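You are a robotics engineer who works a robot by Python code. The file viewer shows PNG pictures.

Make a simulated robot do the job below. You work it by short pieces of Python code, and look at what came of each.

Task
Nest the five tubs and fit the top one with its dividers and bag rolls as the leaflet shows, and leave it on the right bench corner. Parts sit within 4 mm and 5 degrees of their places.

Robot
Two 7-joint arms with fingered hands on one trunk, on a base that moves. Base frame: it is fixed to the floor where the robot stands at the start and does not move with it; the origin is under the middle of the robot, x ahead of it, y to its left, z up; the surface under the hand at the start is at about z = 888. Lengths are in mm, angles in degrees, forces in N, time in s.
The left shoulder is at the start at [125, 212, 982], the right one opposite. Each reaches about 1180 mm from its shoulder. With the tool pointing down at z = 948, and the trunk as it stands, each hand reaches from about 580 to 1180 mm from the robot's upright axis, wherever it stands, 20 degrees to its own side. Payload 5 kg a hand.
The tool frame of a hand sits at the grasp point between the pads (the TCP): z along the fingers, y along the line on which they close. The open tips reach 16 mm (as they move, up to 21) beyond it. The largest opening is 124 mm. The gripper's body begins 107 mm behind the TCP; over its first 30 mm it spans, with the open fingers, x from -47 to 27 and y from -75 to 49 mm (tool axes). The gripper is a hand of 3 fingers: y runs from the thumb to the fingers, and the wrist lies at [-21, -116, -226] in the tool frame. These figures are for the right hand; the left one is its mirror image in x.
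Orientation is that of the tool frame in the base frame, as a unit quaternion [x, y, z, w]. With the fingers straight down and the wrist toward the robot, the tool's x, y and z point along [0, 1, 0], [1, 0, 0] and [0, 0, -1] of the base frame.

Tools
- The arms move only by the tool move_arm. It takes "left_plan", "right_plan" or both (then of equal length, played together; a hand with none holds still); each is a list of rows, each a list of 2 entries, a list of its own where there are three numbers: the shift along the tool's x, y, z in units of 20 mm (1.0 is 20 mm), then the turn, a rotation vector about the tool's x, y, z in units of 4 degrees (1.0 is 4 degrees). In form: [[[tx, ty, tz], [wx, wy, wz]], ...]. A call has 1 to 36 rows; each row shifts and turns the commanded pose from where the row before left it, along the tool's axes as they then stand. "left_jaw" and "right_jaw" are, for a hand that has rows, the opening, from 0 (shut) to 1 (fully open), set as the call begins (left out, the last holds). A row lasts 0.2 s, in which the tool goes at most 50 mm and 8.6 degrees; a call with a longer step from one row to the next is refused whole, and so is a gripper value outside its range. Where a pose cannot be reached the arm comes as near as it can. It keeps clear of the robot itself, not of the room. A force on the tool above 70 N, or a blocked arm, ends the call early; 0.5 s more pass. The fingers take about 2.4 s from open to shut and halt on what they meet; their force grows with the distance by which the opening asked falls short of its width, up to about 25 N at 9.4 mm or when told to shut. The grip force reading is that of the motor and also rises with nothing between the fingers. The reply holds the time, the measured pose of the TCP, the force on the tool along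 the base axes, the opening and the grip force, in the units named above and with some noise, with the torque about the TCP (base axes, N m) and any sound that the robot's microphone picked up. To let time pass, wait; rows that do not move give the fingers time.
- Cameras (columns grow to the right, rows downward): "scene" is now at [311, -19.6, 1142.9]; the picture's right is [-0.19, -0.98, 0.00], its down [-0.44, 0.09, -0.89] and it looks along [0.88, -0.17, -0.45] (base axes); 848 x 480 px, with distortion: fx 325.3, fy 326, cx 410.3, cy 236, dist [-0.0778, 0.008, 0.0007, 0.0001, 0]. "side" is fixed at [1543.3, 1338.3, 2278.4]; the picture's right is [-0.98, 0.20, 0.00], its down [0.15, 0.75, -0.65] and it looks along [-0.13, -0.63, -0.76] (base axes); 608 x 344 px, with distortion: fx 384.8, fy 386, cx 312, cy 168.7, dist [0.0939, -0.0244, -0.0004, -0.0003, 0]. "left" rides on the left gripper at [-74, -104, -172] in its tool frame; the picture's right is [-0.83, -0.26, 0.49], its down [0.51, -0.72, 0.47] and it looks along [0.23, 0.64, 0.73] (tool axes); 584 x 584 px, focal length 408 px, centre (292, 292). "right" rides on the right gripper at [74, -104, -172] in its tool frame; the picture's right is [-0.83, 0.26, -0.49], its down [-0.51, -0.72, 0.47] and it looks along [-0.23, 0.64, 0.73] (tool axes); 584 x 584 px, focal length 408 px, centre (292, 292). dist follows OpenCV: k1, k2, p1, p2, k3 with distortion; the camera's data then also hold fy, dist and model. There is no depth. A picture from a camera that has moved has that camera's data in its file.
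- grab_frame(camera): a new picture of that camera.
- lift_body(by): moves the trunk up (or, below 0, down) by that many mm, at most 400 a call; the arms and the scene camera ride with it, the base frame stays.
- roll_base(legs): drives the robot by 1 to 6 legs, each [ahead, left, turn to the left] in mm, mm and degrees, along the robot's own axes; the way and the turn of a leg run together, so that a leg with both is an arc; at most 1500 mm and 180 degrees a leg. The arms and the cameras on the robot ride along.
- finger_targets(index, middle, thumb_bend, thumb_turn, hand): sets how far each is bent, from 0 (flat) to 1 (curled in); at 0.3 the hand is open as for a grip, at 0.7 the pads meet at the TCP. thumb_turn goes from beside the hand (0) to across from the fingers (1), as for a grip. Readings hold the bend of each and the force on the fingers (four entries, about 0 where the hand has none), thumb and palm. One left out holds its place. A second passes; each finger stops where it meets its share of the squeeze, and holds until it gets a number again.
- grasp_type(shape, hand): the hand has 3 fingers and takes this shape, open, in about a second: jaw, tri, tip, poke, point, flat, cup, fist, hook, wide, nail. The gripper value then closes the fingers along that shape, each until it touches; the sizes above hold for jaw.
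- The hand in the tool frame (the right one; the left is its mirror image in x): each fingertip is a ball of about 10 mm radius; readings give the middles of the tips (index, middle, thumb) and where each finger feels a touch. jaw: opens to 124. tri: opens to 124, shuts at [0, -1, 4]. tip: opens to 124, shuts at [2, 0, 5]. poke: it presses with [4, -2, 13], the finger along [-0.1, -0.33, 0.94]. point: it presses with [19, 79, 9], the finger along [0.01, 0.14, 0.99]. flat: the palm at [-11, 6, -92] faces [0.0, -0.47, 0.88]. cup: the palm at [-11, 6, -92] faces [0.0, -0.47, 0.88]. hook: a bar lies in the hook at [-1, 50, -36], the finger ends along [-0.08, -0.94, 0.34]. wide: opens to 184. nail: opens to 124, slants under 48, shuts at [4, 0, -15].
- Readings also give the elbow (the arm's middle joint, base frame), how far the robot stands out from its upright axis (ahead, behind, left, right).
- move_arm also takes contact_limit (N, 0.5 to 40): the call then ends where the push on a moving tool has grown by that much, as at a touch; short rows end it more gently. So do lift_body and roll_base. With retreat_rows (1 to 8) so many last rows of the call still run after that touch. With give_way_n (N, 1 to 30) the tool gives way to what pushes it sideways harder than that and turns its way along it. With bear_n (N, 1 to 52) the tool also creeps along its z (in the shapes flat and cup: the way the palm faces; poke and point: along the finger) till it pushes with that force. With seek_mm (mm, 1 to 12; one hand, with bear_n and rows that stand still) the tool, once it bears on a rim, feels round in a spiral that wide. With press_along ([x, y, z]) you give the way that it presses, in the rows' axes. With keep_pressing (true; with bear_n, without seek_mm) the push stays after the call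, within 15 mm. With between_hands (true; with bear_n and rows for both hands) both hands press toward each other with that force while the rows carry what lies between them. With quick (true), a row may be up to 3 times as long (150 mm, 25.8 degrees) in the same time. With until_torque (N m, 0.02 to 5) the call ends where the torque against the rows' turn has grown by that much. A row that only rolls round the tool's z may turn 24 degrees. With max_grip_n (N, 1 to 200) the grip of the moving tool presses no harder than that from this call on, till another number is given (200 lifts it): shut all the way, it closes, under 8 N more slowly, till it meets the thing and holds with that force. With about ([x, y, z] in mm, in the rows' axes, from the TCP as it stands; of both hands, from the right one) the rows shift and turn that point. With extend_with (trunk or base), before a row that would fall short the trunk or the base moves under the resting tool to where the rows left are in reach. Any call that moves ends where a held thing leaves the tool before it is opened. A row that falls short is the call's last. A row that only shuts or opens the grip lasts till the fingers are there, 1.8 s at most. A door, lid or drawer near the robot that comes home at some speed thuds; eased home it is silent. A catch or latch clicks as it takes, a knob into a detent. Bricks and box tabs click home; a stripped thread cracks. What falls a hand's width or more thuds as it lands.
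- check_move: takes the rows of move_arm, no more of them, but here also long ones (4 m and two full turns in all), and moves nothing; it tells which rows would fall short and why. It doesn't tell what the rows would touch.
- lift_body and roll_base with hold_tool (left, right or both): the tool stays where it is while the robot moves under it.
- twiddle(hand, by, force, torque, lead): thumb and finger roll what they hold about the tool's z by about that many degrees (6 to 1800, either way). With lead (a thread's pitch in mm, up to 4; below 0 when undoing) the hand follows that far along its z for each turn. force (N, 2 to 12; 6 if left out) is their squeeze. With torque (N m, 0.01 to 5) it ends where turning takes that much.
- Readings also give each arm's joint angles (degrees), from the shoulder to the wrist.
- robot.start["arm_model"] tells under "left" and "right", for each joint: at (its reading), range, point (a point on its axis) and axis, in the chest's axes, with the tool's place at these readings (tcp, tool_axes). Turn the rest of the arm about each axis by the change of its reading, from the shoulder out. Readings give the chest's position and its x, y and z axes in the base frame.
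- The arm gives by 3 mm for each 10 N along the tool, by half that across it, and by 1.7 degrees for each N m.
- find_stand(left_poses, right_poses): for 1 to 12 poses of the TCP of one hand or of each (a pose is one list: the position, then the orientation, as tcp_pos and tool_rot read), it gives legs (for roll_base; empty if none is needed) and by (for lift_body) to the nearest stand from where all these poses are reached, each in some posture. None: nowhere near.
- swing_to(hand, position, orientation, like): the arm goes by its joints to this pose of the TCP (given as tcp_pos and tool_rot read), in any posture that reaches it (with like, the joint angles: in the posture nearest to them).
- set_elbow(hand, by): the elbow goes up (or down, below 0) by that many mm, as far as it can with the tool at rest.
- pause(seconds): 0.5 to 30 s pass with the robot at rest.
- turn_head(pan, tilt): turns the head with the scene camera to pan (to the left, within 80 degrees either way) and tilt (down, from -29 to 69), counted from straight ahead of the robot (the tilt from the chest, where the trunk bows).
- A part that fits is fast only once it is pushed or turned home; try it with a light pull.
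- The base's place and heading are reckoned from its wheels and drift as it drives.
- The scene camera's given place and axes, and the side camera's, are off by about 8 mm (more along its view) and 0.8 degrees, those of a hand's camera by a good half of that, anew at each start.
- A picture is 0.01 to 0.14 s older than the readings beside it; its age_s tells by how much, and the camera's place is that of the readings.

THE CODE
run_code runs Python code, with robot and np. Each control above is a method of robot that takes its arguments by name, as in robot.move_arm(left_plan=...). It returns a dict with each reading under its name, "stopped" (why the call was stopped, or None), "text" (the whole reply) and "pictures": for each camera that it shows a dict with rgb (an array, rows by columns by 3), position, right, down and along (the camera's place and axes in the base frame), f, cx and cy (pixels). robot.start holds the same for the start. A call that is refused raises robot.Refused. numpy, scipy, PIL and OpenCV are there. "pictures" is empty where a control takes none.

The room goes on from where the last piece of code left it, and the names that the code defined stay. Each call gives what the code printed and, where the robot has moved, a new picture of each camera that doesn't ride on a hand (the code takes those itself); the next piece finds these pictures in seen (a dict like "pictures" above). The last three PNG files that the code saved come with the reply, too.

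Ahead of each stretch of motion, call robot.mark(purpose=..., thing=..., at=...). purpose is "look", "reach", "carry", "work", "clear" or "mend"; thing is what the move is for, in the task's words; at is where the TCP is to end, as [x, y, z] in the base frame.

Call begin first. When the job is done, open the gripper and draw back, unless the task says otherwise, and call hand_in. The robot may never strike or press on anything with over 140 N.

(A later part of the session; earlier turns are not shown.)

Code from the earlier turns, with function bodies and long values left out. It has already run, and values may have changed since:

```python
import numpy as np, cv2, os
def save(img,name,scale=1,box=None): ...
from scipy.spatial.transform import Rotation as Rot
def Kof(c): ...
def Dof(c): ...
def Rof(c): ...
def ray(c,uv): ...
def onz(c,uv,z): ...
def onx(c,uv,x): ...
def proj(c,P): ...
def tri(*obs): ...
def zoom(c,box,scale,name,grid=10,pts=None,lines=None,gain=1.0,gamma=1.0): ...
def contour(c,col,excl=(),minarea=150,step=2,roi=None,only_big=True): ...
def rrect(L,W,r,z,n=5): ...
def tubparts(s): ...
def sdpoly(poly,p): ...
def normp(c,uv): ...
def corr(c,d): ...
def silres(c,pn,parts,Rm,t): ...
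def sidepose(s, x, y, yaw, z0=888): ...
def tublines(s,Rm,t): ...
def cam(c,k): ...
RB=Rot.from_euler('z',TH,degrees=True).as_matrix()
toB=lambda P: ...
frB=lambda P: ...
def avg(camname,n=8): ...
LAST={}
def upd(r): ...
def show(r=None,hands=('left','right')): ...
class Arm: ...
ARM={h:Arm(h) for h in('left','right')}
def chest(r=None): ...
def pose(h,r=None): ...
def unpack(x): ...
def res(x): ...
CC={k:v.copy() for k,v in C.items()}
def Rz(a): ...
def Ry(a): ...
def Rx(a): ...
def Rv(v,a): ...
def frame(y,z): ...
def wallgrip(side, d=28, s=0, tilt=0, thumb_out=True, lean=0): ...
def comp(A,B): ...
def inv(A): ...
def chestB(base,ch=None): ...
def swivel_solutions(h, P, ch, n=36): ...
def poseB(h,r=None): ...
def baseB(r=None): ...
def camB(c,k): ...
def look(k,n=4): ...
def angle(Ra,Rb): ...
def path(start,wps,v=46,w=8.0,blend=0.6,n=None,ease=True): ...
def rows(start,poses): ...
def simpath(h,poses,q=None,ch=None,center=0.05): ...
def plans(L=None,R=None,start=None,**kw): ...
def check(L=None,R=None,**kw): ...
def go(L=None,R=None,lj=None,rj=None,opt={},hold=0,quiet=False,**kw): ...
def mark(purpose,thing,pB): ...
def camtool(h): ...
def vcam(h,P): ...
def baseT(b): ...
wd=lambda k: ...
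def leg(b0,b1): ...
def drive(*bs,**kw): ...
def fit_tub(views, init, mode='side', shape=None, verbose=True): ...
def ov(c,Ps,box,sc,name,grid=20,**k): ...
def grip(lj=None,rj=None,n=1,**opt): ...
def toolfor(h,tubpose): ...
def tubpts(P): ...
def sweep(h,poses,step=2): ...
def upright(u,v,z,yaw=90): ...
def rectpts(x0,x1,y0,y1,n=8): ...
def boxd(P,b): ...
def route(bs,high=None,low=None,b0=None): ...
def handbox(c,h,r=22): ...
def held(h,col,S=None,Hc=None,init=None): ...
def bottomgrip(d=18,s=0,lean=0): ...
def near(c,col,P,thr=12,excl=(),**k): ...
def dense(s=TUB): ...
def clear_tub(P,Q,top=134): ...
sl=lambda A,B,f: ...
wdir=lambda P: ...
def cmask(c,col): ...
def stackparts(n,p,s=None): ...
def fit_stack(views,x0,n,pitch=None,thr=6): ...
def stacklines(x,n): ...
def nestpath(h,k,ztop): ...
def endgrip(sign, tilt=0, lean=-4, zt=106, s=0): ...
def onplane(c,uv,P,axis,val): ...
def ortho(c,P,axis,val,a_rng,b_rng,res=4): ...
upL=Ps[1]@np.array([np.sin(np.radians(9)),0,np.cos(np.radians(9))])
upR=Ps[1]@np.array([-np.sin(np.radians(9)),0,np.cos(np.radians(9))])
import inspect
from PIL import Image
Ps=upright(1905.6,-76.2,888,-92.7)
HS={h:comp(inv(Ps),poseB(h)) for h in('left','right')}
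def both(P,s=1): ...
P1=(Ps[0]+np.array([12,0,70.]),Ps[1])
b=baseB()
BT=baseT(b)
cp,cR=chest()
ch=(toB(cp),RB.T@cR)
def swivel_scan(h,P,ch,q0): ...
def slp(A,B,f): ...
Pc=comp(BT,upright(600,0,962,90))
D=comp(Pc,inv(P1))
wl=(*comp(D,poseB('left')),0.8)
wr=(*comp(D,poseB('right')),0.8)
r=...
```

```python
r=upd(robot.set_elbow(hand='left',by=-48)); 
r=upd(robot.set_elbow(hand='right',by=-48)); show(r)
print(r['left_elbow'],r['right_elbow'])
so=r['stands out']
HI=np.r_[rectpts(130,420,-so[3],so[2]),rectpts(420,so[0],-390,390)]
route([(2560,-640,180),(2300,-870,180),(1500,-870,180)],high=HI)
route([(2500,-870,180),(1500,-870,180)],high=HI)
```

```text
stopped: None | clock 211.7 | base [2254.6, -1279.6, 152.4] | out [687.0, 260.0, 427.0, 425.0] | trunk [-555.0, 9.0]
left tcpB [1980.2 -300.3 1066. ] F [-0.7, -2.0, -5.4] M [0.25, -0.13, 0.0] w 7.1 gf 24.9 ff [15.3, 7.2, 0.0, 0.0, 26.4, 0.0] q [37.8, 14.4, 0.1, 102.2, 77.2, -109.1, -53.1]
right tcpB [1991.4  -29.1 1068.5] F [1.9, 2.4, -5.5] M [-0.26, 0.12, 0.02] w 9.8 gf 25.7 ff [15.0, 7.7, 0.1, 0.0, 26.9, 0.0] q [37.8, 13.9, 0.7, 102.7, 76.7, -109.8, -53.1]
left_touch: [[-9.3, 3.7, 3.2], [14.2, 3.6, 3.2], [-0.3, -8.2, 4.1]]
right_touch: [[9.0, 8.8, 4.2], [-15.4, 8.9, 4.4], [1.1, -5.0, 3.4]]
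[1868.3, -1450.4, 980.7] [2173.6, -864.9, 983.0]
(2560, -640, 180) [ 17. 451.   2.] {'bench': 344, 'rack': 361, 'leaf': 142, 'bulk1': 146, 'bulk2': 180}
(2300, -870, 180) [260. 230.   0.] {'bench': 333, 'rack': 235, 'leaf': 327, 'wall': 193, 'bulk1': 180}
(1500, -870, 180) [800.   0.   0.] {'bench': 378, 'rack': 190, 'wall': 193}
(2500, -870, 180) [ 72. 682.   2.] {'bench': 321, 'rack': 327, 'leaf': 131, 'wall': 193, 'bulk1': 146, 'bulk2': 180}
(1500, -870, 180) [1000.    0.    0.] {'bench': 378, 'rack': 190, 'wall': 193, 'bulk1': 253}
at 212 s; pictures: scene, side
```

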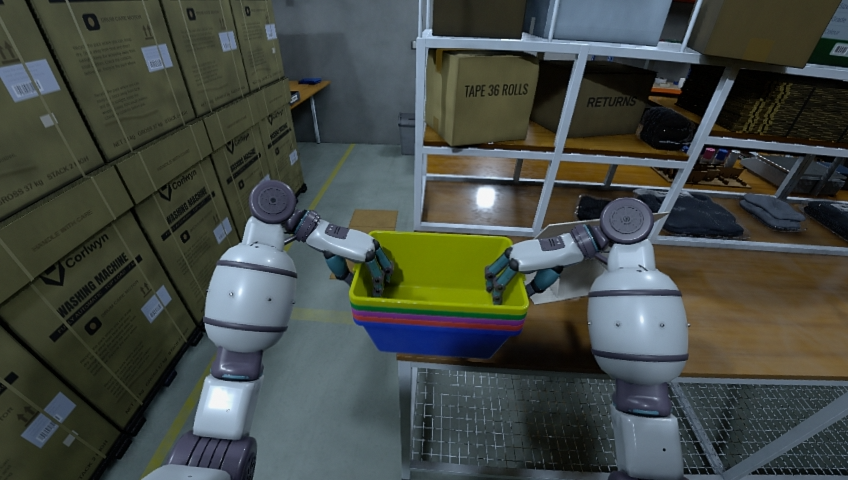

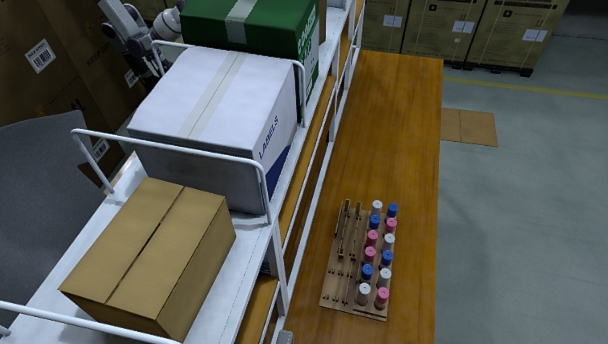

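```python
c=look('scene',1)
for uv in((305,196),(198,330),(108,418)): print('wall',onz(c,uv,0).round())
for uv in((398,360),(410,250),(600,373)): print('bench',onz(c,uv,888).round())
mark('carry','five nested tubs',np.array([1600,-730,1068.]))
r=drive(np.array([2540,-720,179.]),np.array([2250,-865,180.]))
c=look('scene',1)
```

```text
wall [ -279. -1384.     0.]
wall [ 1351. -1519.     0.]
wall [ 1902. -1682.    -0.]
bench [2026. -246.  888.]
bench [1620. -242.  888.]
bench [2040.  213.  888.]
stopped: None | clock 242.8 | base [1672.1, -1748.9, 155.4] | out [687.0, 260.0, 427.0, 425.0] | trunk [-554.0, 9.0]
left tcpB [ 1661.7 -1006.1  1066.8] F [-0.8, -1.0, -5.8] M [0.23, -0.11, 0.03] w 7.2 gf 25.3 ff [15.5, 7.4, 0.0, 0.0, 26.2, 0.0] q [37.8, 14.4, 0.1, 102.2, 77.2, -109.1, -53.2]
right tcpB [1658.7 -734.  1069.3] F [0.5, 1.5, -4.9] M [-0.24, 0.12, -0.02] w 9.8 gf 24.2 ff [16.5, 7.2, 0.0, 0.0, 27.1, 0.1] q [37.8, 13.9, 0.6, 102.7, 76.7, -109.7, -53.1]
left_touch: [[-8.0, 3.4, 4.6], [14.9, 4.4, 2.3], [-0.3, -8.1, 3.6]]
right_touch: [[7.8, 9.4, 3.6], [-15.3, 8.5, 4.6], [0.6, -5.0, 4.3]]
baseB [2260.4 -863.1  180.8] asked [2250. -865.  180.]
at 243 s; pictures: scene, side
```

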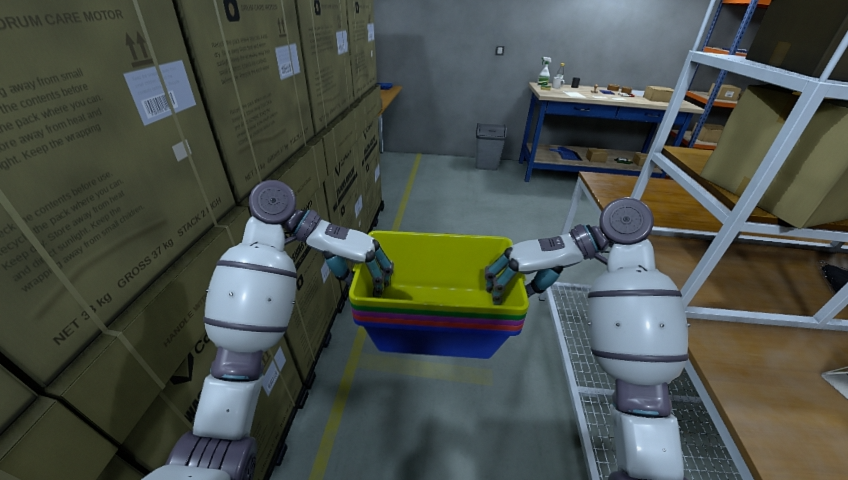

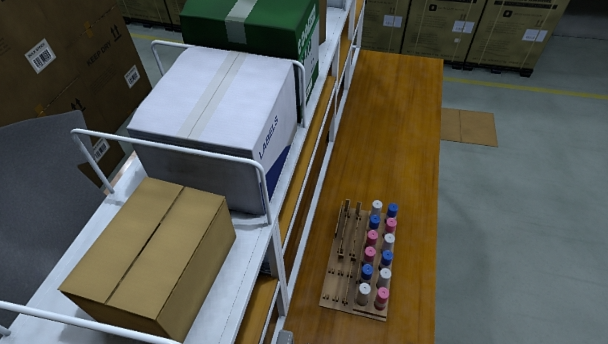

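```python
c=look('scene',3)
zoom(c,(240,130,848,480),2.2,'a.png',grid=20,gamma=.7)
for uv in((384,205),(352,285),(330,340),(305,400),(278,465)): print('wall',onz(c,uv,0).round())
for uv in((580,172),(601,208),(690,360),(750,470),(640,176)): print('bench',onz(c,uv,888).round())
for uv in((420,155),(400,215),(360,335),(318,475)): print('line',onz(c,uv,0).round())
for uv in((527,181),(488,170),(440,155),(520,163)): print('back',onz(c,uv,0).round())
```

```text
wall [ -453. -1407.     0.]
wall [  610. -1435.     0.]
wall [ 1057. -1449.     0.]
wall [ 1414. -1465.     0.]
wall [ 1707. -1480.     0.]
bench [ 585. -201.  888.]
bench [ 935. -223.  888.]
bench [1643. -252.  888.]
bench [1885. -260.  888.]
bench [580. 103. 888.]
line [-1708. -1180.     0.]
line [ -298. -1235.     0.]
line [ 1002. -1287.     0.]
line [ 1718. -1299.     0.]
back [-1146.    29.     0.]
back [-1370.  -371.     0.]
back [-1740.  -933.     0.]
back [-1631.    33.     0.]
at 245 s; pictures: a.png
```

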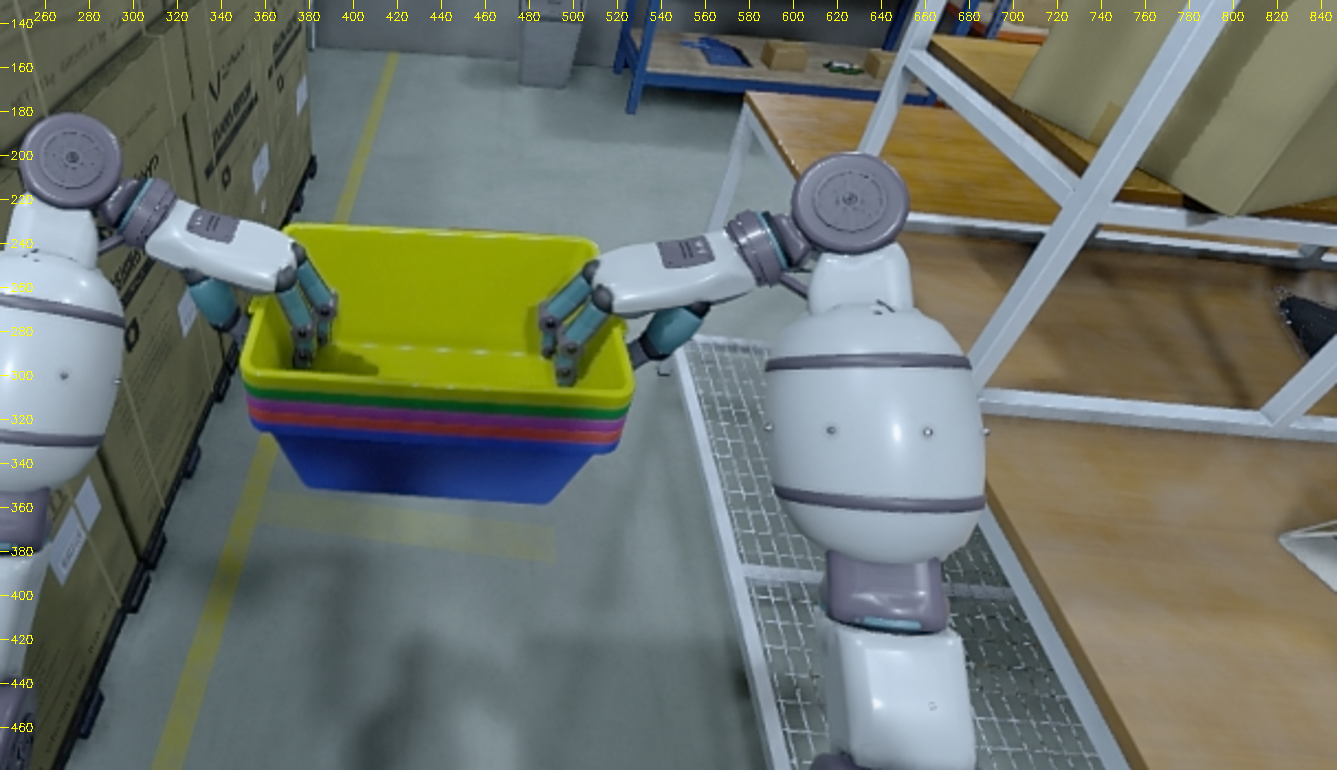

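```python
def M(u,v,hd=0): 
    p=np.array([585,-201,0.])+Rz(-2.4)@np.array([u-530,v+255,0.]); return np.array([p[0],p[1],hd-2.4])
OBS={'bench':(585,2025,-250,2240),'rack':(1080,1512,-245,2200),'wall':(600,5000,-3000,-1445),'wall2':(-500,600,-3000,-1410),'back':(-2000,-1140,-500,3000),'kit':(790,1060,910,1400)}
LO=np.r_[rectpts(-260,260,-260,260),rectpts(130,420,-427,427)]
HI=rectpts(420,690,-390,390)
R1=[np.array([1350,-848,177.6]),np.array([450,-812,177.6])]
R2=[np.array([-60,-520,120.]),np.array([-200,150,55.]),M(-150,760)]
route(R1+R2,high=HI,low=LO)
```

```text
[1350.  -848.   177.6] [911.  -2.  -3.] {'bench': 154, 'rack': 164, 'wall': 149, 'wall2': 206}
[ 450.  -812.   177.6] [901.   2.   0.] {'bench': 139, 'rack': 164, 'wall': 176, 'wall2': 165}
[ -60. -520.  120.] [613.  15. -58.] {'bench': 279, 'wall': 339, 'wall2': 177, 'back': 394}
[-200.  150.   55.] [700. 179. -65.] {'bench': 194, 'back': 397}
[-51.9 841.6  -2.4] [458. 578. -57.] {'bench': 194, 'kit': 136}
at 245 s; pictures: none, as the robot has not moved
```

```python
mark('carry','five nested tubs',np.array([-145,-650,1068.]))
r=drive(np.array([1900,-866,178.]),np.array([480,-815,177.6]))
```

```text
stopped: None | clock 297.7 | base [53.0, -954.4, 153.6] | out [688.0, 260.0, 427.0, 425.0] | trunk [-554.0, 9.0]
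left tcpB [-149.3 -963.9 1063.9] F [-0.1, -0.6, -5.7] M [0.23, -0.11, -0.03] w 7.1 gf 24.9 ff [15.9, 6.9, 0.0, 0.1, 25.4, 0.0] q [37.6, 14.4, 0.2, 102.0, 77.4, -109.0, -53.4]
right tcpB [-144.4 -693.1 1066.5] F [0.2, 0.1, -6.2] M [-0.18, 0.11, 0.02] w 10.1 gf 25.3 ff [15.8, 6.8, 0.0, 0.0, 25.2, 0.0] q [37.6, 13.8, 0.8, 102.6, 76.9, -109.6, -53.3]
left_touch: [[-6.8, 4.2, 2.7], [15.7, 4.5, 3.1], [-0.2, -7.6, 3.8]]
right_touch: [[8.5, 8.8, 3.6], [-17.0, 8.9, 2.9], [-0.7, -5.2, 4.0]]
baseB [ 457.1 -839.5  179. ] asked [ 480.  -815.   177.6]
at 298 s; pictures: scene, side
```

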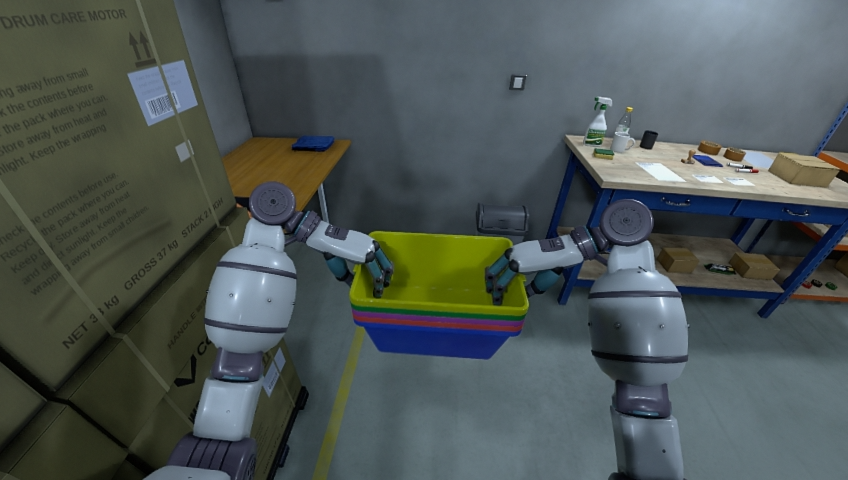

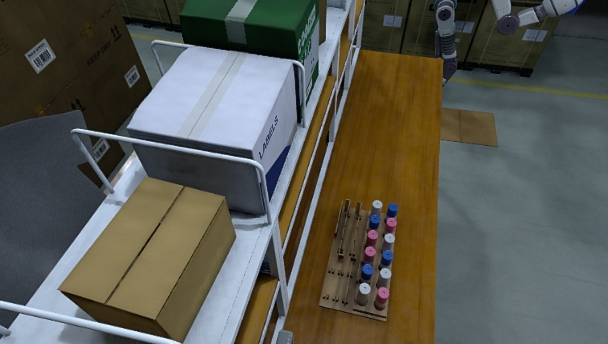

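```python
c=look('scene',2)
for uv in((562,303),(764,316),(305,400),(278,465)): print('floor',onz(c,uv,0).round())
sd=look('side',3)
print('wrist odo',(poseB('right')[0]+poseB('right')[1]@np.array([-21,-116,-226])).round(),'side',onz(sd,(507,23),1247).round())
route(R2,high=HI,low=LO)
```

```text
floor [-1162.    20.     0.]
floor [-1121.  1390.     0.]
floor [ -412. -1415.     0.]
floor [ -120. -1439.     0.]
wrist odo [-162. -510. 1243.] side [ 323.  -76. 1247.]
[ -60. -520.  120.] [635. -13. -59.] {'bench': 297, 'wall': 317, 'wall2': 146, 'back': 393}
[-200.  150.   55.] [700. 179. -65.] {'bench': 194, 'back': 397}
[-51.9 841.6  -2.4] [458. 578. -57.] {'bench': 194, 'kit': 136}
at 300 s; pictures: none, as the robot has not moved
```

```python
cp,cR=chest(); ch=(toB(cp),RB.T@cR)
J=ch[0]+ARM['right'].fk(np.array(LAST['right_joint angles']))[2]@ch[1].T
print(J.round())
zoom(sd,(380,0,608,120),5,'a.png',grid=20,pts=proj(sd,J),lines=[proj(sd,J)],gamma=.7)
print(onz(sd,(443,57),888))
```

```text
[[ 444. -709. 1370.]
 [ 445. -625. 1370.]
 [ 379. -590. 1248.]
 [ 194. -507.  979.]
 [  64. -502. 1046.]
 [-163. -510. 1242.]
 [-163. -555. 1212.]]
[ 536.6 -297.3  888. ]
at 300 s; pictures: a.png
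```

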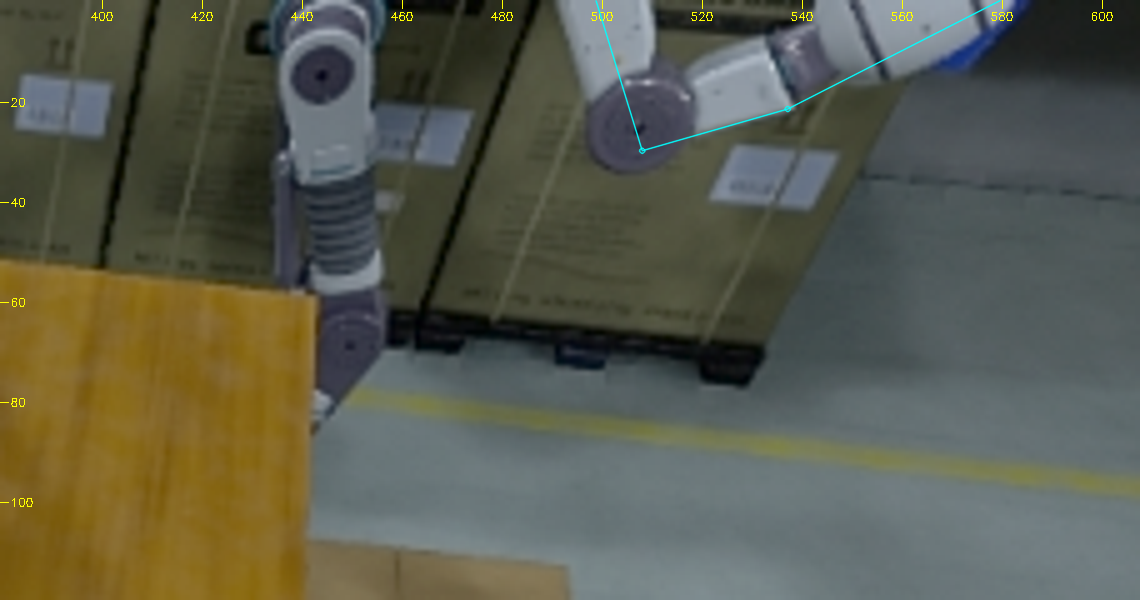

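```python
R2=[np.array([-40,-520,120.]),np.array([-180,150,55.]),np.array([-100,780,-1.5])]
mark('carry','five nested tubs',np.array([497,630,1066.]))
r=drive(*R2)
```

```text
stopped: None | clock 362.5 | base [240.1, 730.8, -27.1] | out [688.0, 260.0, 428.0, 424.0] | trunk [-554.0, 9.0]
left tcpB [ 509.8  885.7 1061.3] F [1.6, 1.0, -6.7] M [-0.19, 0.12, 0.0] w 6.7 gf 24.9 ff [15.5, 7.2, 0.0, 0.0, 26.4, 0.1] q [37.4, 14.3, 0.4, 101.9, 77.5, -108.8, -53.6]
right tcpB [ 500.7  615.9 1064.3] F [-0.3, -0.7, -6.1] M [0.11, -0.06, -0.04] w 9.9 gf 25.0 ff [16.6, 6.3, 0.2, 0.0, 26.3, 0.0] q [37.4, 13.8, 0.9, 102.5, 76.9, -109.4, -53.4]
left_touch: [[-7.3, 3.3, 3.4], [15.6, 3.8, 2.4], [-0.3, -7.9, 4.3]]
right_touch: [[7.9, 7.5, 2.9], [-16.0, 8.1, 2.9], [0.2, -5.4, 4.2]]
cut short: leg 1, 2, 3
baseB [-96.4 763.2  -1.7] asked [-100.   780.    -1.5]
at 363 s; pictures: scene, side
```

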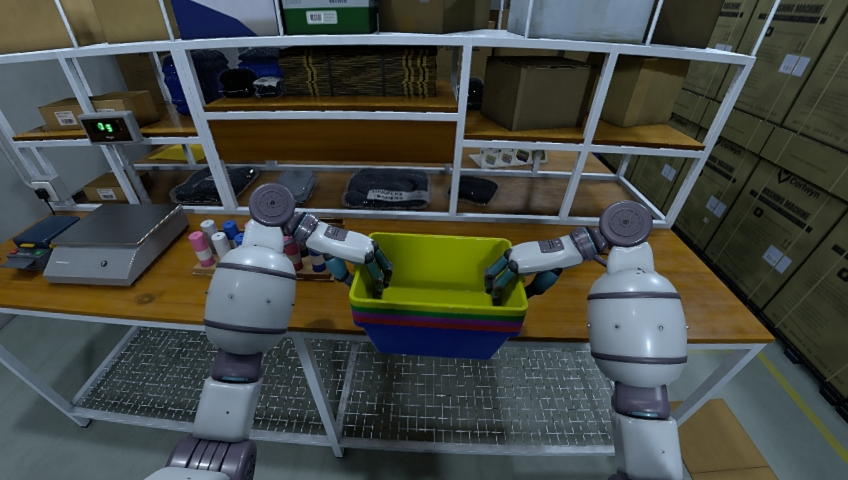

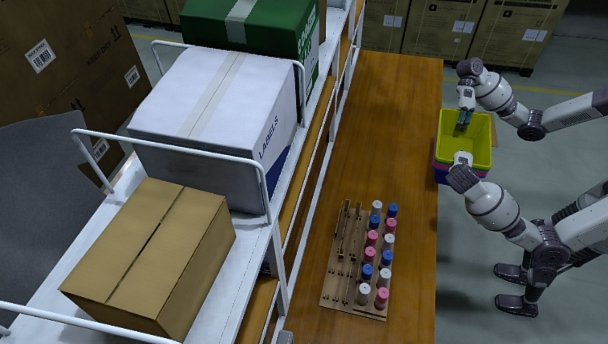

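```python
c=look('scene',4); sd=look('side',4); cl=look('left',3); cr=look('right',3)
zoom(c,(160,190,400,350),5.5,'a.png',grid=10,gamma=.8)
zoom(sd,(300,180,420,330),6,'b.png',grid=10,gamma=.8)
Image.fromarray(np.hstack([np.clip(cl['rgb'],0,255).astype(np.uint8),np.clip(cr['rgb'],0,255).astype(np.uint8)])).save('h.png')
for uv in((10,308),(150,322),(330,336),(560,340),(773,340),(672,228)): print('bench',onz(c,uv,888).round())
for uv in((193,273),(332,281)): print('kit',onz(c,uv,888).round())
```

```text
bench [ 504. 1977.  888.]
bench [ 511. 1495.  888.]
bench [ 517. 1004.  888.]
bench [543. 438. 888.]
bench [ 560. -147.  888.]
bench [1078. -160.  888.]
kit [ 704. 1491.  888.]
kit [ 708. 1049.  888.]
at 365 s; pictures: a.png, b.png, h.png
```

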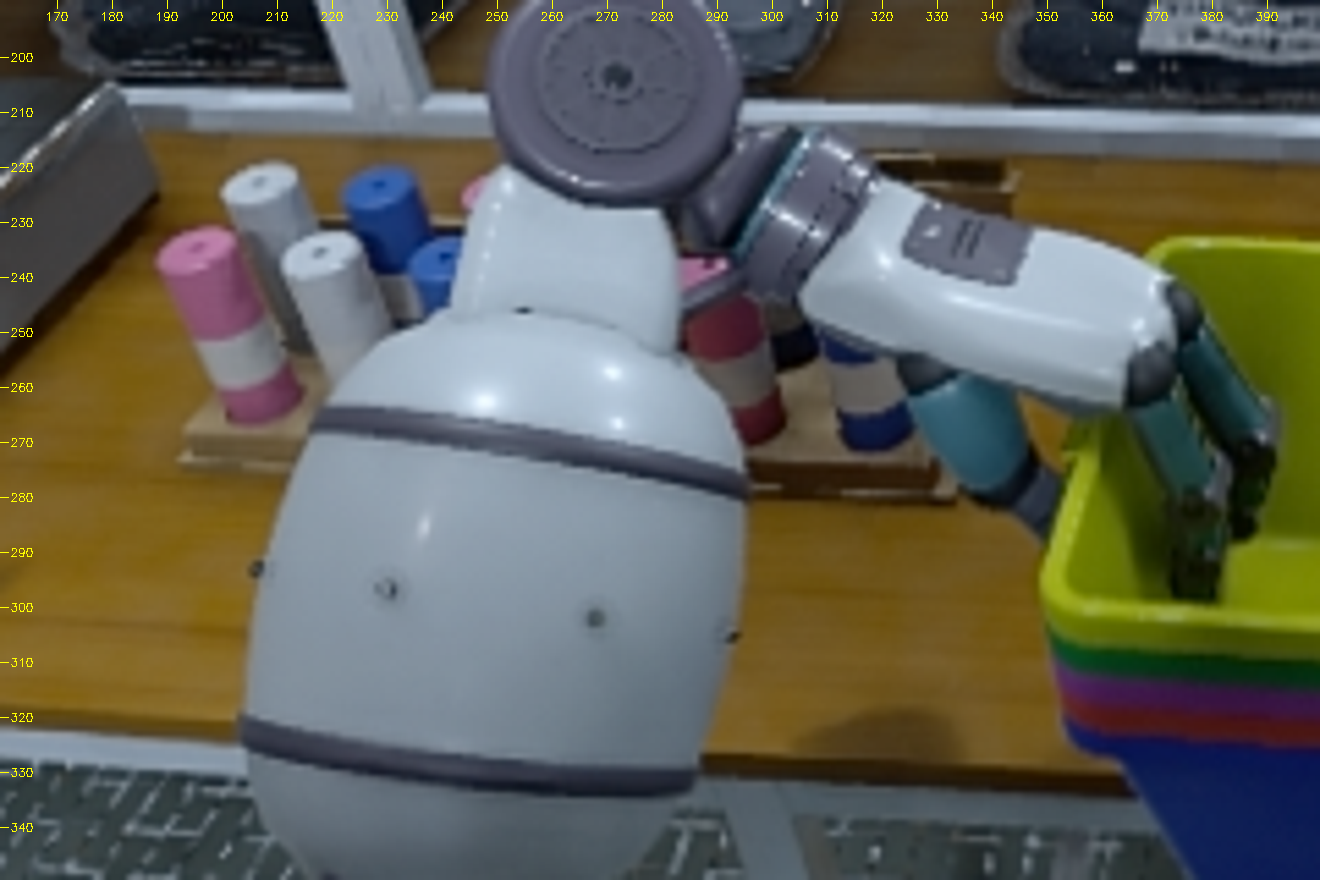

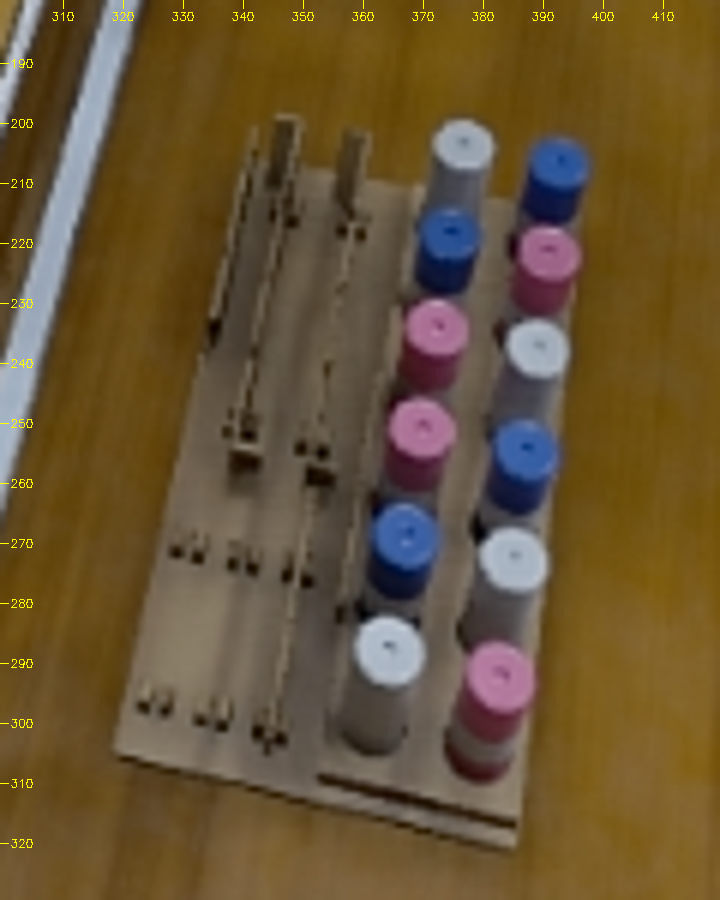

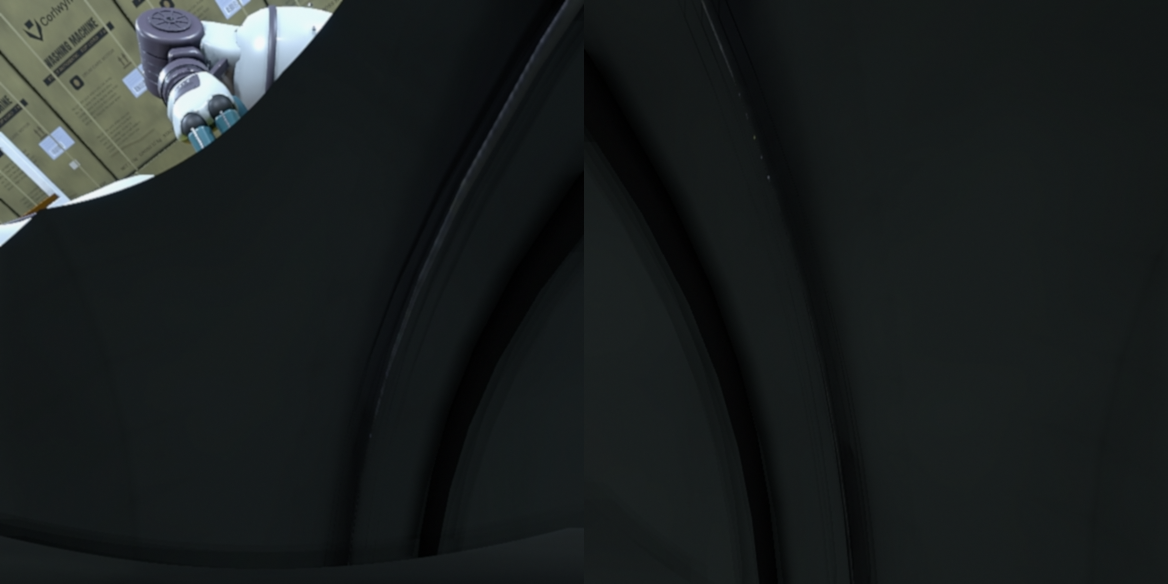

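```python
mark('carry','five nested tubs',np.array([733,710,1064.]))
r=upd(robot.set_elbow(hand='left',by=170)); r=upd(robot.set_elbow(hand='right',by=150))
r=drive(np.array([135,830,1.5]))
c=look('scene',3); cl=look('left',3); cr=look('right',3)
Image.fromarray(np.hstack([np.clip(cl['rgb'],0,255).astype(np.uint8),np.clip(cr['rgb'],0,255).astype(np.uint8)])).save('h.png')
```

```text
stopped: None | clock 378.5 | base [470.0, 695.6, -23.8] | out [687.0, 260.0, 652.0, 644.0] | trunk [-554.0, 9.0]
left tcpB [ 730.6  986.6 1061.5] F [0.2, 2.7, -5.1] M [-0.14, 0.06, 0.01] w 6.6 gf 25.2 ff [15.4, 5.9, 0.0, 0.1, 26.2, 0.0] q [52.0, 48.6, -41.7, 101.7, 108.5, -69.4, -55.9]
right tcpB [ 737.4  715.2 1064.2] F [-1.5, -2.7, -5.6] M [0.17, -0.09, -0.01] w 9.3 gf 25.4 ff [15.1, 6.4, 0.0, 0.0, 26.2, 0.1] q [49.8, 46.9, -37.8, 102.3, 105.9, -71.7, -54.6]
left_touch: [[-8.3, 4.4, 2.9], [16.0, 3.6, 2.9], [-0.2, -8.0, 4.1]]
right_touch: [[9.3, 9.0, 3.2], [-15.0, 8.4, 3.8], [1.6, -4.6, 4.7]]
baseB [126.4 829.9   1.6] asked [135.  830.    1.5]
at 379 s; pictures: scene, side, h.png
```

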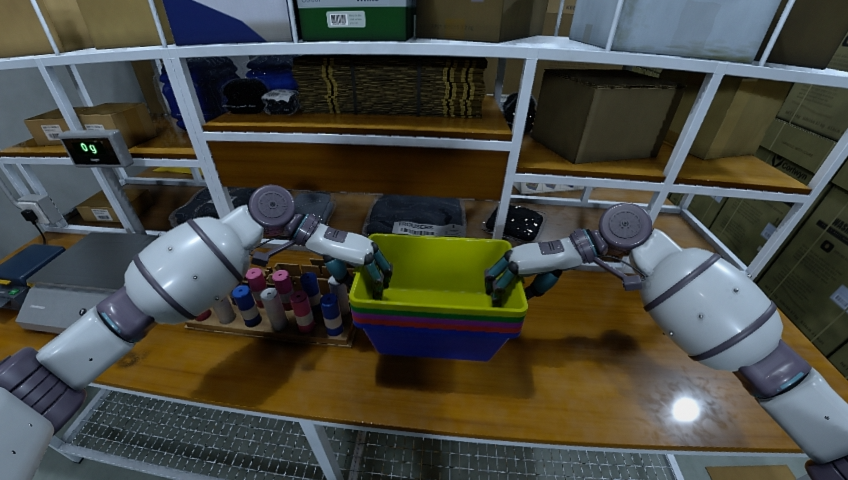

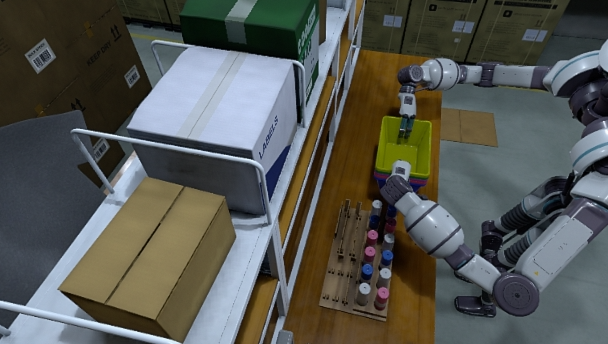

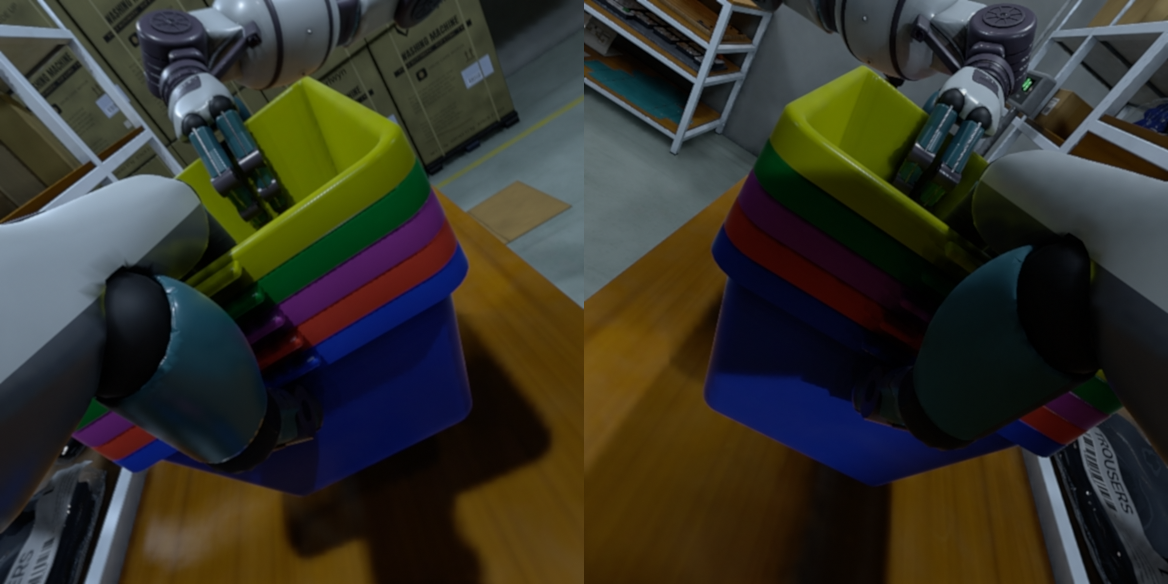

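```python
zoom(c,(170,240,380,360),6.5,'a.png',grid=10,gamma=.7)
for uv in((186,329),(352,346)): print('kit',onz(c,uv,888).round())
for uv in((100,384),(300,417),(450,440),(790,450)): print('bench',onz(c,uv,888).round())
for z in (980,1000,1020): print(z,onz(c,(329,297),z).round())
print(onz(c,(335,332),903))
PL=comp(poseB('left'),inv(HS['left'])); PR=comp(poseB('right'),inv(HS['right']))
print(PL[0],PR[0],Rot.from_matrix(PL[1]).as_euler('xyz',degrees=True),Rot.from_matrix(PR[1]).as_euler('xyz',degrees=True))
```

```text
kit [ 696. 1482.  888.]
kit [ 712. 1045.  888.]
bench [ 521. 1584.  888.]
bench [ 533. 1104.  888.]
bench [530. 806. 888.]
bench [558. 127. 888.]
980 [ 776. 1108.  980.]
1000 [ 758. 1099. 1000.]
1020 [ 740. 1090. 1020.]
[ 735.  1091.6  903. ]
[734.  850.6 955.2] [735.2 853.2 957.8] [ 0.3  0.8 91.6] [ 0.2 -0.8 91.2]
at 379 s; pictures: a.png
```

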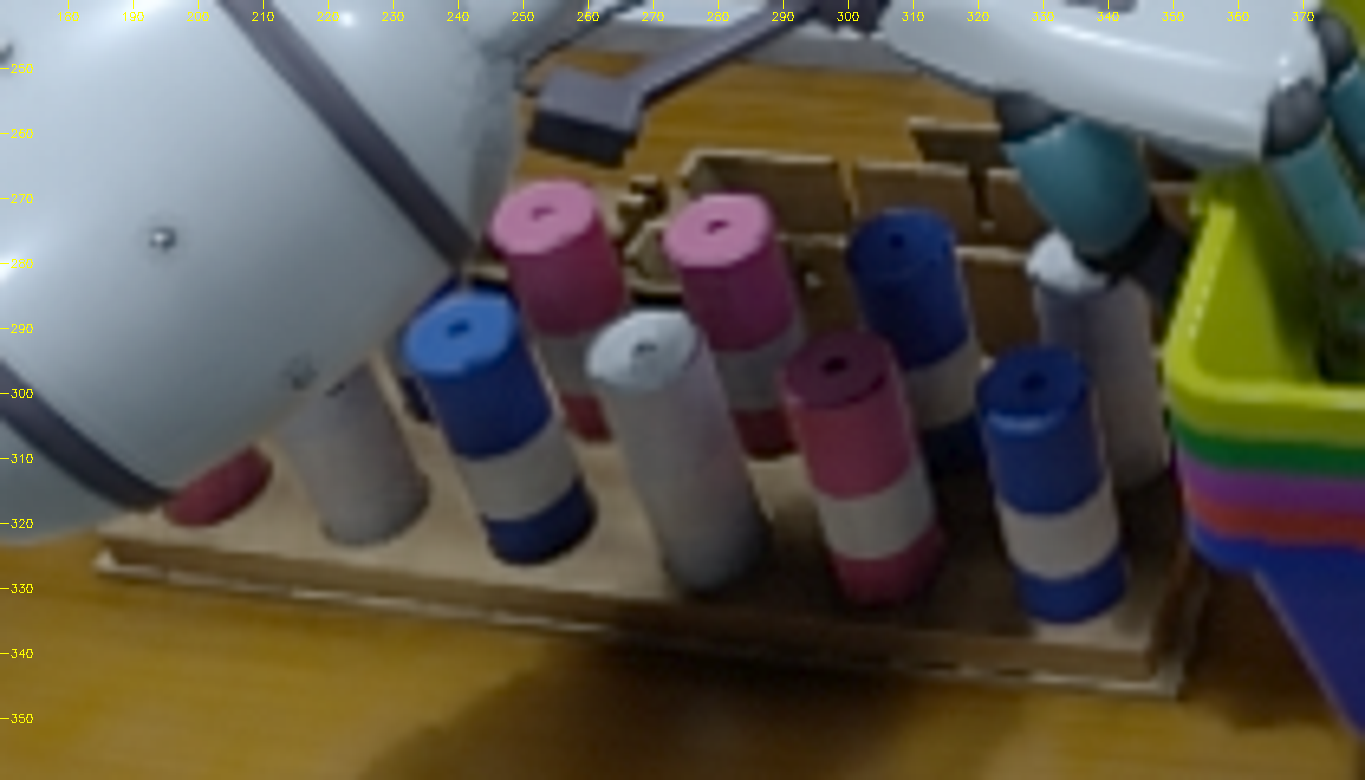

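```python
Pn=upright(734.6,851.9,956.5,91.4)
Pa=upright(750,800,925,91.5); Pb=upright(750,800,899,91.5)
def dual(Pt,Pn,s=1):
    D=comp(Pt,inv(Pn)); return {h:(*comp(D,poseB(h)),s) for h in('left','right')}
a=dual(Pa,Pn,.7); b_=dual(Pb,Pn,.4)
mark('carry','five nested tubs',b_['right'][0]-[0,0,11])
r=go(L=[a['left'],b_['left']],R=[a['right'],b_['right']],quiet=True)
dz=np.array([0,0,-15.])
r=go(L=[(poseB('left')[0]+dz,poseB('left')[1])],R=[(poseB('right')[0]+dz,poseB('right')[1])],v=3,blend=0,opt=dict(contact_limit=5))
```

```text
stopped: stopped in row 5 (left hand): the force on the tool changed by as much as was asked; the commanded pose now lies on the row's line, as far along as the tool got | clock 382.0 | base [470.2, 695.5, -23.8] | out [703.0, 260.0, 611.0, 647.0] | trunk [-555.0, 9.0]
left tcpB [747.6 935.3 995.4] F [1.6, -1.6, 2.2] M [-0.07, 0.04, 0.03] w 7.0 gf 25.2 ff [16.3, 8.1, 0.0, 0.0, 24.0, 0.0] q [50.2, 42.1, -44.8, 97.4, 103.0, -66.2, -57.8]
right tcpB [752.8 663.2 997.3] F [0.3, -1.0, 1.6] M [0.08, -0.12, -0.03] w 9.9 gf 24.8 ff [17.3, 8.0, 0.1, 0.0, 25.9, 0.0] q [44.9, 47.6, -36.0, 95.0, 107.7, -73.1, -65.5]
left_touch: [[-7.4, 3.8, 2.8], [16.0, 4.0, 2.8], [0.3, -8.0, 3.5]]
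right_touch: [[9.3, 7.6, 4.5], [-16.3, 10.2, 3.2], [1.0, -5.3, 5.2]]
left joints allow a turn about the tool's z of: [140.0, -200.0]
right joints allow a turn about the tool's z of: [210.0, -130.0]
stopped in row 5 (left hand): the force on the tool changed by as much as was asked; the commanded pose now lies on the row's line, as far along as the tool got
left 5 rows, err [1.4 0.5 8. ] 0.1
right 5 rows, err [-0.5 -1.   9. ] 0.1
at 382 s; pictures: scene, side
```

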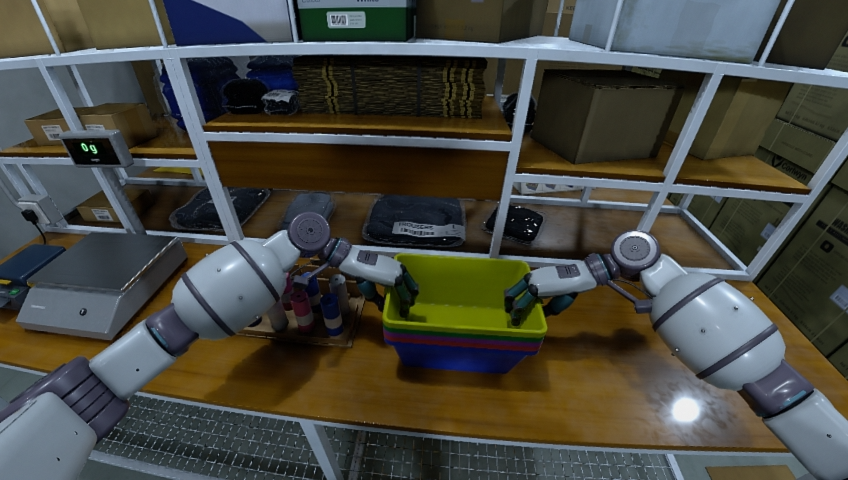

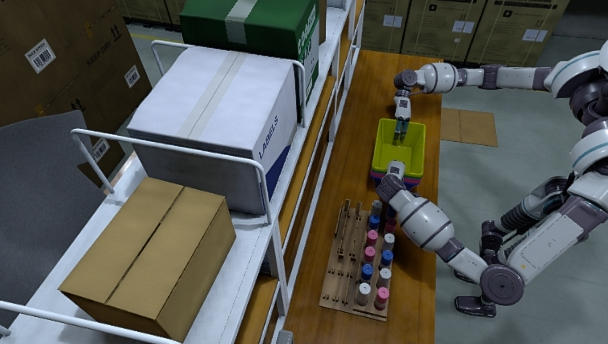

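```python
PL=comp(poseB('left'),inv(HS['left'])); PR=comp(poseB('right'),inv(HS['right'])); print(PL[0],PR[0])
Pw=upright(750.2,799.3,888,91.2)
Rr=Pw[1]@Ps[1].T
uL=Rr@upL; uR=Rr@upR
aL=poseB('left'); aR=poseB('right')
mark('clear','five nested tubs',aR[0]+uR*125)
r=grip(lj=.62,rj=.62)
VS=[('lowL',look('left',3)),('lowR',look('right',3))]
r=go(L=[(aL[0]+uL*50,aL[1],.6),(aL[0]+uL*125,aL[1])],R=[(aR[0]+uR*50,aR[1],.6),(aR[0]+uR*125,aR[1])])
cs=look('scene',4); cl=look('left',4); cr=look('right',4)
Image.fromarray(np.hstack([np.clip(cl['rgb'],0,255).astype(np.uint8),np.clip(cr['rgb'],0,255).astype(np.uint8)])).save('h.png')
```

```text
[751.6 798.8 889.8] [750.8 801.5 891.3]
stopped: None | clock 384.2 | base [470.2, 695.5, -23.8] | out [702.0, 260.0, 611.0, 647.0] | trunk [-555.0, 9.0]
left tcpB [746.2 934.3 994.8] F [-0.3, -0.7, -0.6] M [0.03, -0.01, -0.01] w 76.2 gf 0.1 ff [0.0, 0.0, 0.0, 0.0, 0.0, 0.1] q [50.2, 42.1, -44.9, 97.6, 102.9, -66.2, -57.6]
right tcpB [752.6 663.2 997.5] F [-0.2, 0.0, -0.4] M [-0.04, 0.02, -0.03] w 76.1 gf 0.1 ff [0.0, 0.1, 0.0, 0.0, 0.0, 0.1] q [45.1, 47.6, -36.1, 95.1, 107.5, -73.2, -65.3]
left_mean force: [0.19, -0.37, 0.83]
right_mean force: [0.13, -0.09, 0.73]
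left joints allow a turn about the tool's z of: [140.0, -200.0]
right joints allow a turn about the tool's z of: [210.0, -130.0]
left tips [[-7.4, 48.5, 4.8], [15.0, 48.1, 5.0], [0.5, -49.1, 3.3]] bend [0.46, 0.45, 0.45, 1.0]
right tips [[8.9, 47.2, 4.7], [-15.7, 48.3, 4.9], [-0.5, -48.9, 3.5]] bend [0.45, 0.45, 0.46, 1.0]
stopped: None | clock 385.7 | base [470.2, 695.5, -23.8] | out [701.0, 260.0, 632.0, 665.0] | trunk [-555.0, 9.0]
left tcpB [ 746.3  957.4 1121. ] F [-0.5, -0.2, 0.1] M [0.01, 0.02, 0.04] w 76.3 gf 0.0 ff [0.0, 0.1, 0.0, 0.0, 0.1, 0.1] q [57.3, 45.1, -41.2, 101.7, 107.3, -71.6, -49.6]
right tcpB [ 753.   642.6 1120.7] F [0.3, 0.6, -0.4] M [0.02, 0.03, -0.01] w 76.1 gf 0.0 ff [0.1, 0.1, 0.0, 0.0, 0.0, 0.0] q [52.4, 50.6, -33.0, 98.5, 111.7, -78.9, -56.8]
left joints allow a turn about the tool's z of: [140.0, -190.0]
right joints allow a turn about the tool's z of: [200.0, -130.0]
left 5 rows, err [-0.7  2.5  2.1] 0.3
right 5 rows, err [-0.3 -1.  -0.1] 0.3
at 386 s; pictures: scene, side, h.png
```

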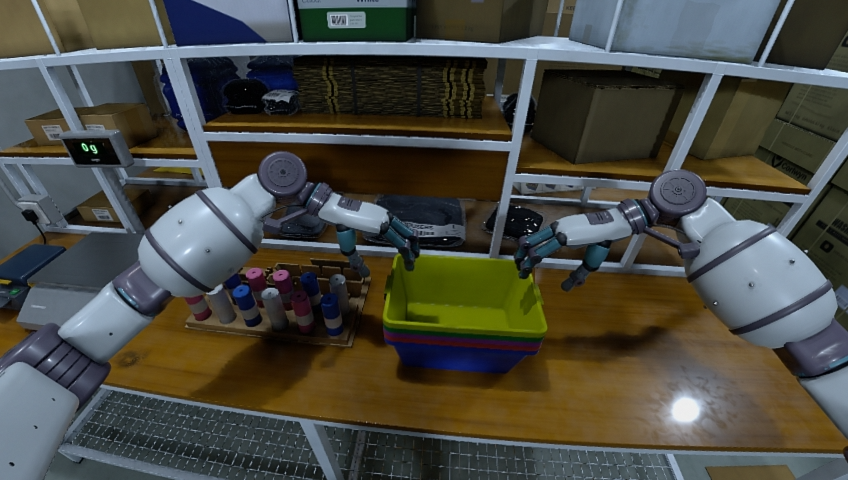

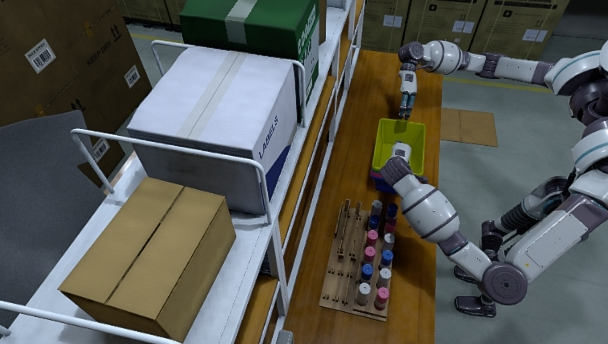

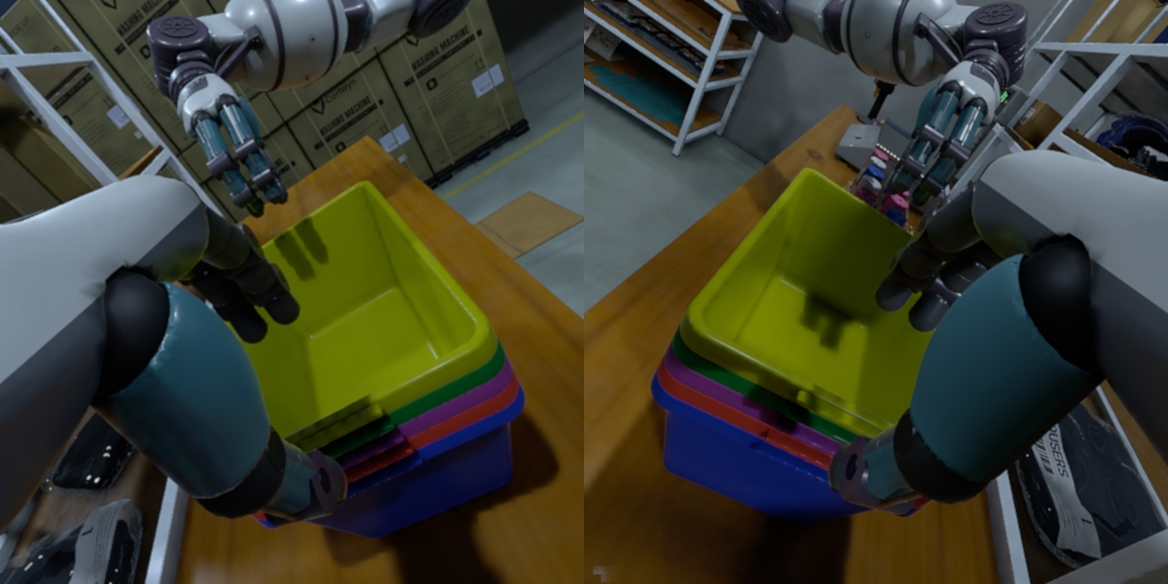

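```python
V0=dict(s=look('scene',10),l=cl,r=cr,side=look('side',10))
zoom(V0['s'],(180,240,380,355),7,'a.png',grid=10,gamma=.6)
import os; print(os.getcwd(), sorted(os.listdir('.')))
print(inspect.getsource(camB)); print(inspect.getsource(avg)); print(CC)
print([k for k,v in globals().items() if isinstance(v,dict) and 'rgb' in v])
```

```text
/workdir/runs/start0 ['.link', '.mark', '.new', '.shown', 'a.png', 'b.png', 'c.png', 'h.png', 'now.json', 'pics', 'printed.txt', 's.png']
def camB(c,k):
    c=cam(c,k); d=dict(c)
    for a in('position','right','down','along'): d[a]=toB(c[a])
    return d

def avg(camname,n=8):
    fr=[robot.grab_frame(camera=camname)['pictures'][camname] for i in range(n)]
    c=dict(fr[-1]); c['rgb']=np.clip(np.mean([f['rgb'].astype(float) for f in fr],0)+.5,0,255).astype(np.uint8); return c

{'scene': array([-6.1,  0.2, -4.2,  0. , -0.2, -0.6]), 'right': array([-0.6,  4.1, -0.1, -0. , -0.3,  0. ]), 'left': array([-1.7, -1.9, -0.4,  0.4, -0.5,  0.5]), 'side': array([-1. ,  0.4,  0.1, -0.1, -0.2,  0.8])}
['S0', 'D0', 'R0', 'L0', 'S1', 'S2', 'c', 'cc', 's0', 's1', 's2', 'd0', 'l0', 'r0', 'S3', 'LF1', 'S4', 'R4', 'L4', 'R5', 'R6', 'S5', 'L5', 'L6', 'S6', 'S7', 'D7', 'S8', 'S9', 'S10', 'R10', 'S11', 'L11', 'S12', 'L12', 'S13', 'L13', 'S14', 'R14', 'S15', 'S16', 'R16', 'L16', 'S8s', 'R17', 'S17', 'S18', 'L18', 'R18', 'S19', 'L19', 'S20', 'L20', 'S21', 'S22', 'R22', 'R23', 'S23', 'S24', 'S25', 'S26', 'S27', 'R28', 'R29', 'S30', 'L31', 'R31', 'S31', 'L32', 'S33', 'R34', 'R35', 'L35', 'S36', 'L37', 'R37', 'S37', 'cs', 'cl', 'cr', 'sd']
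at 386 s; pictures: a.png
```

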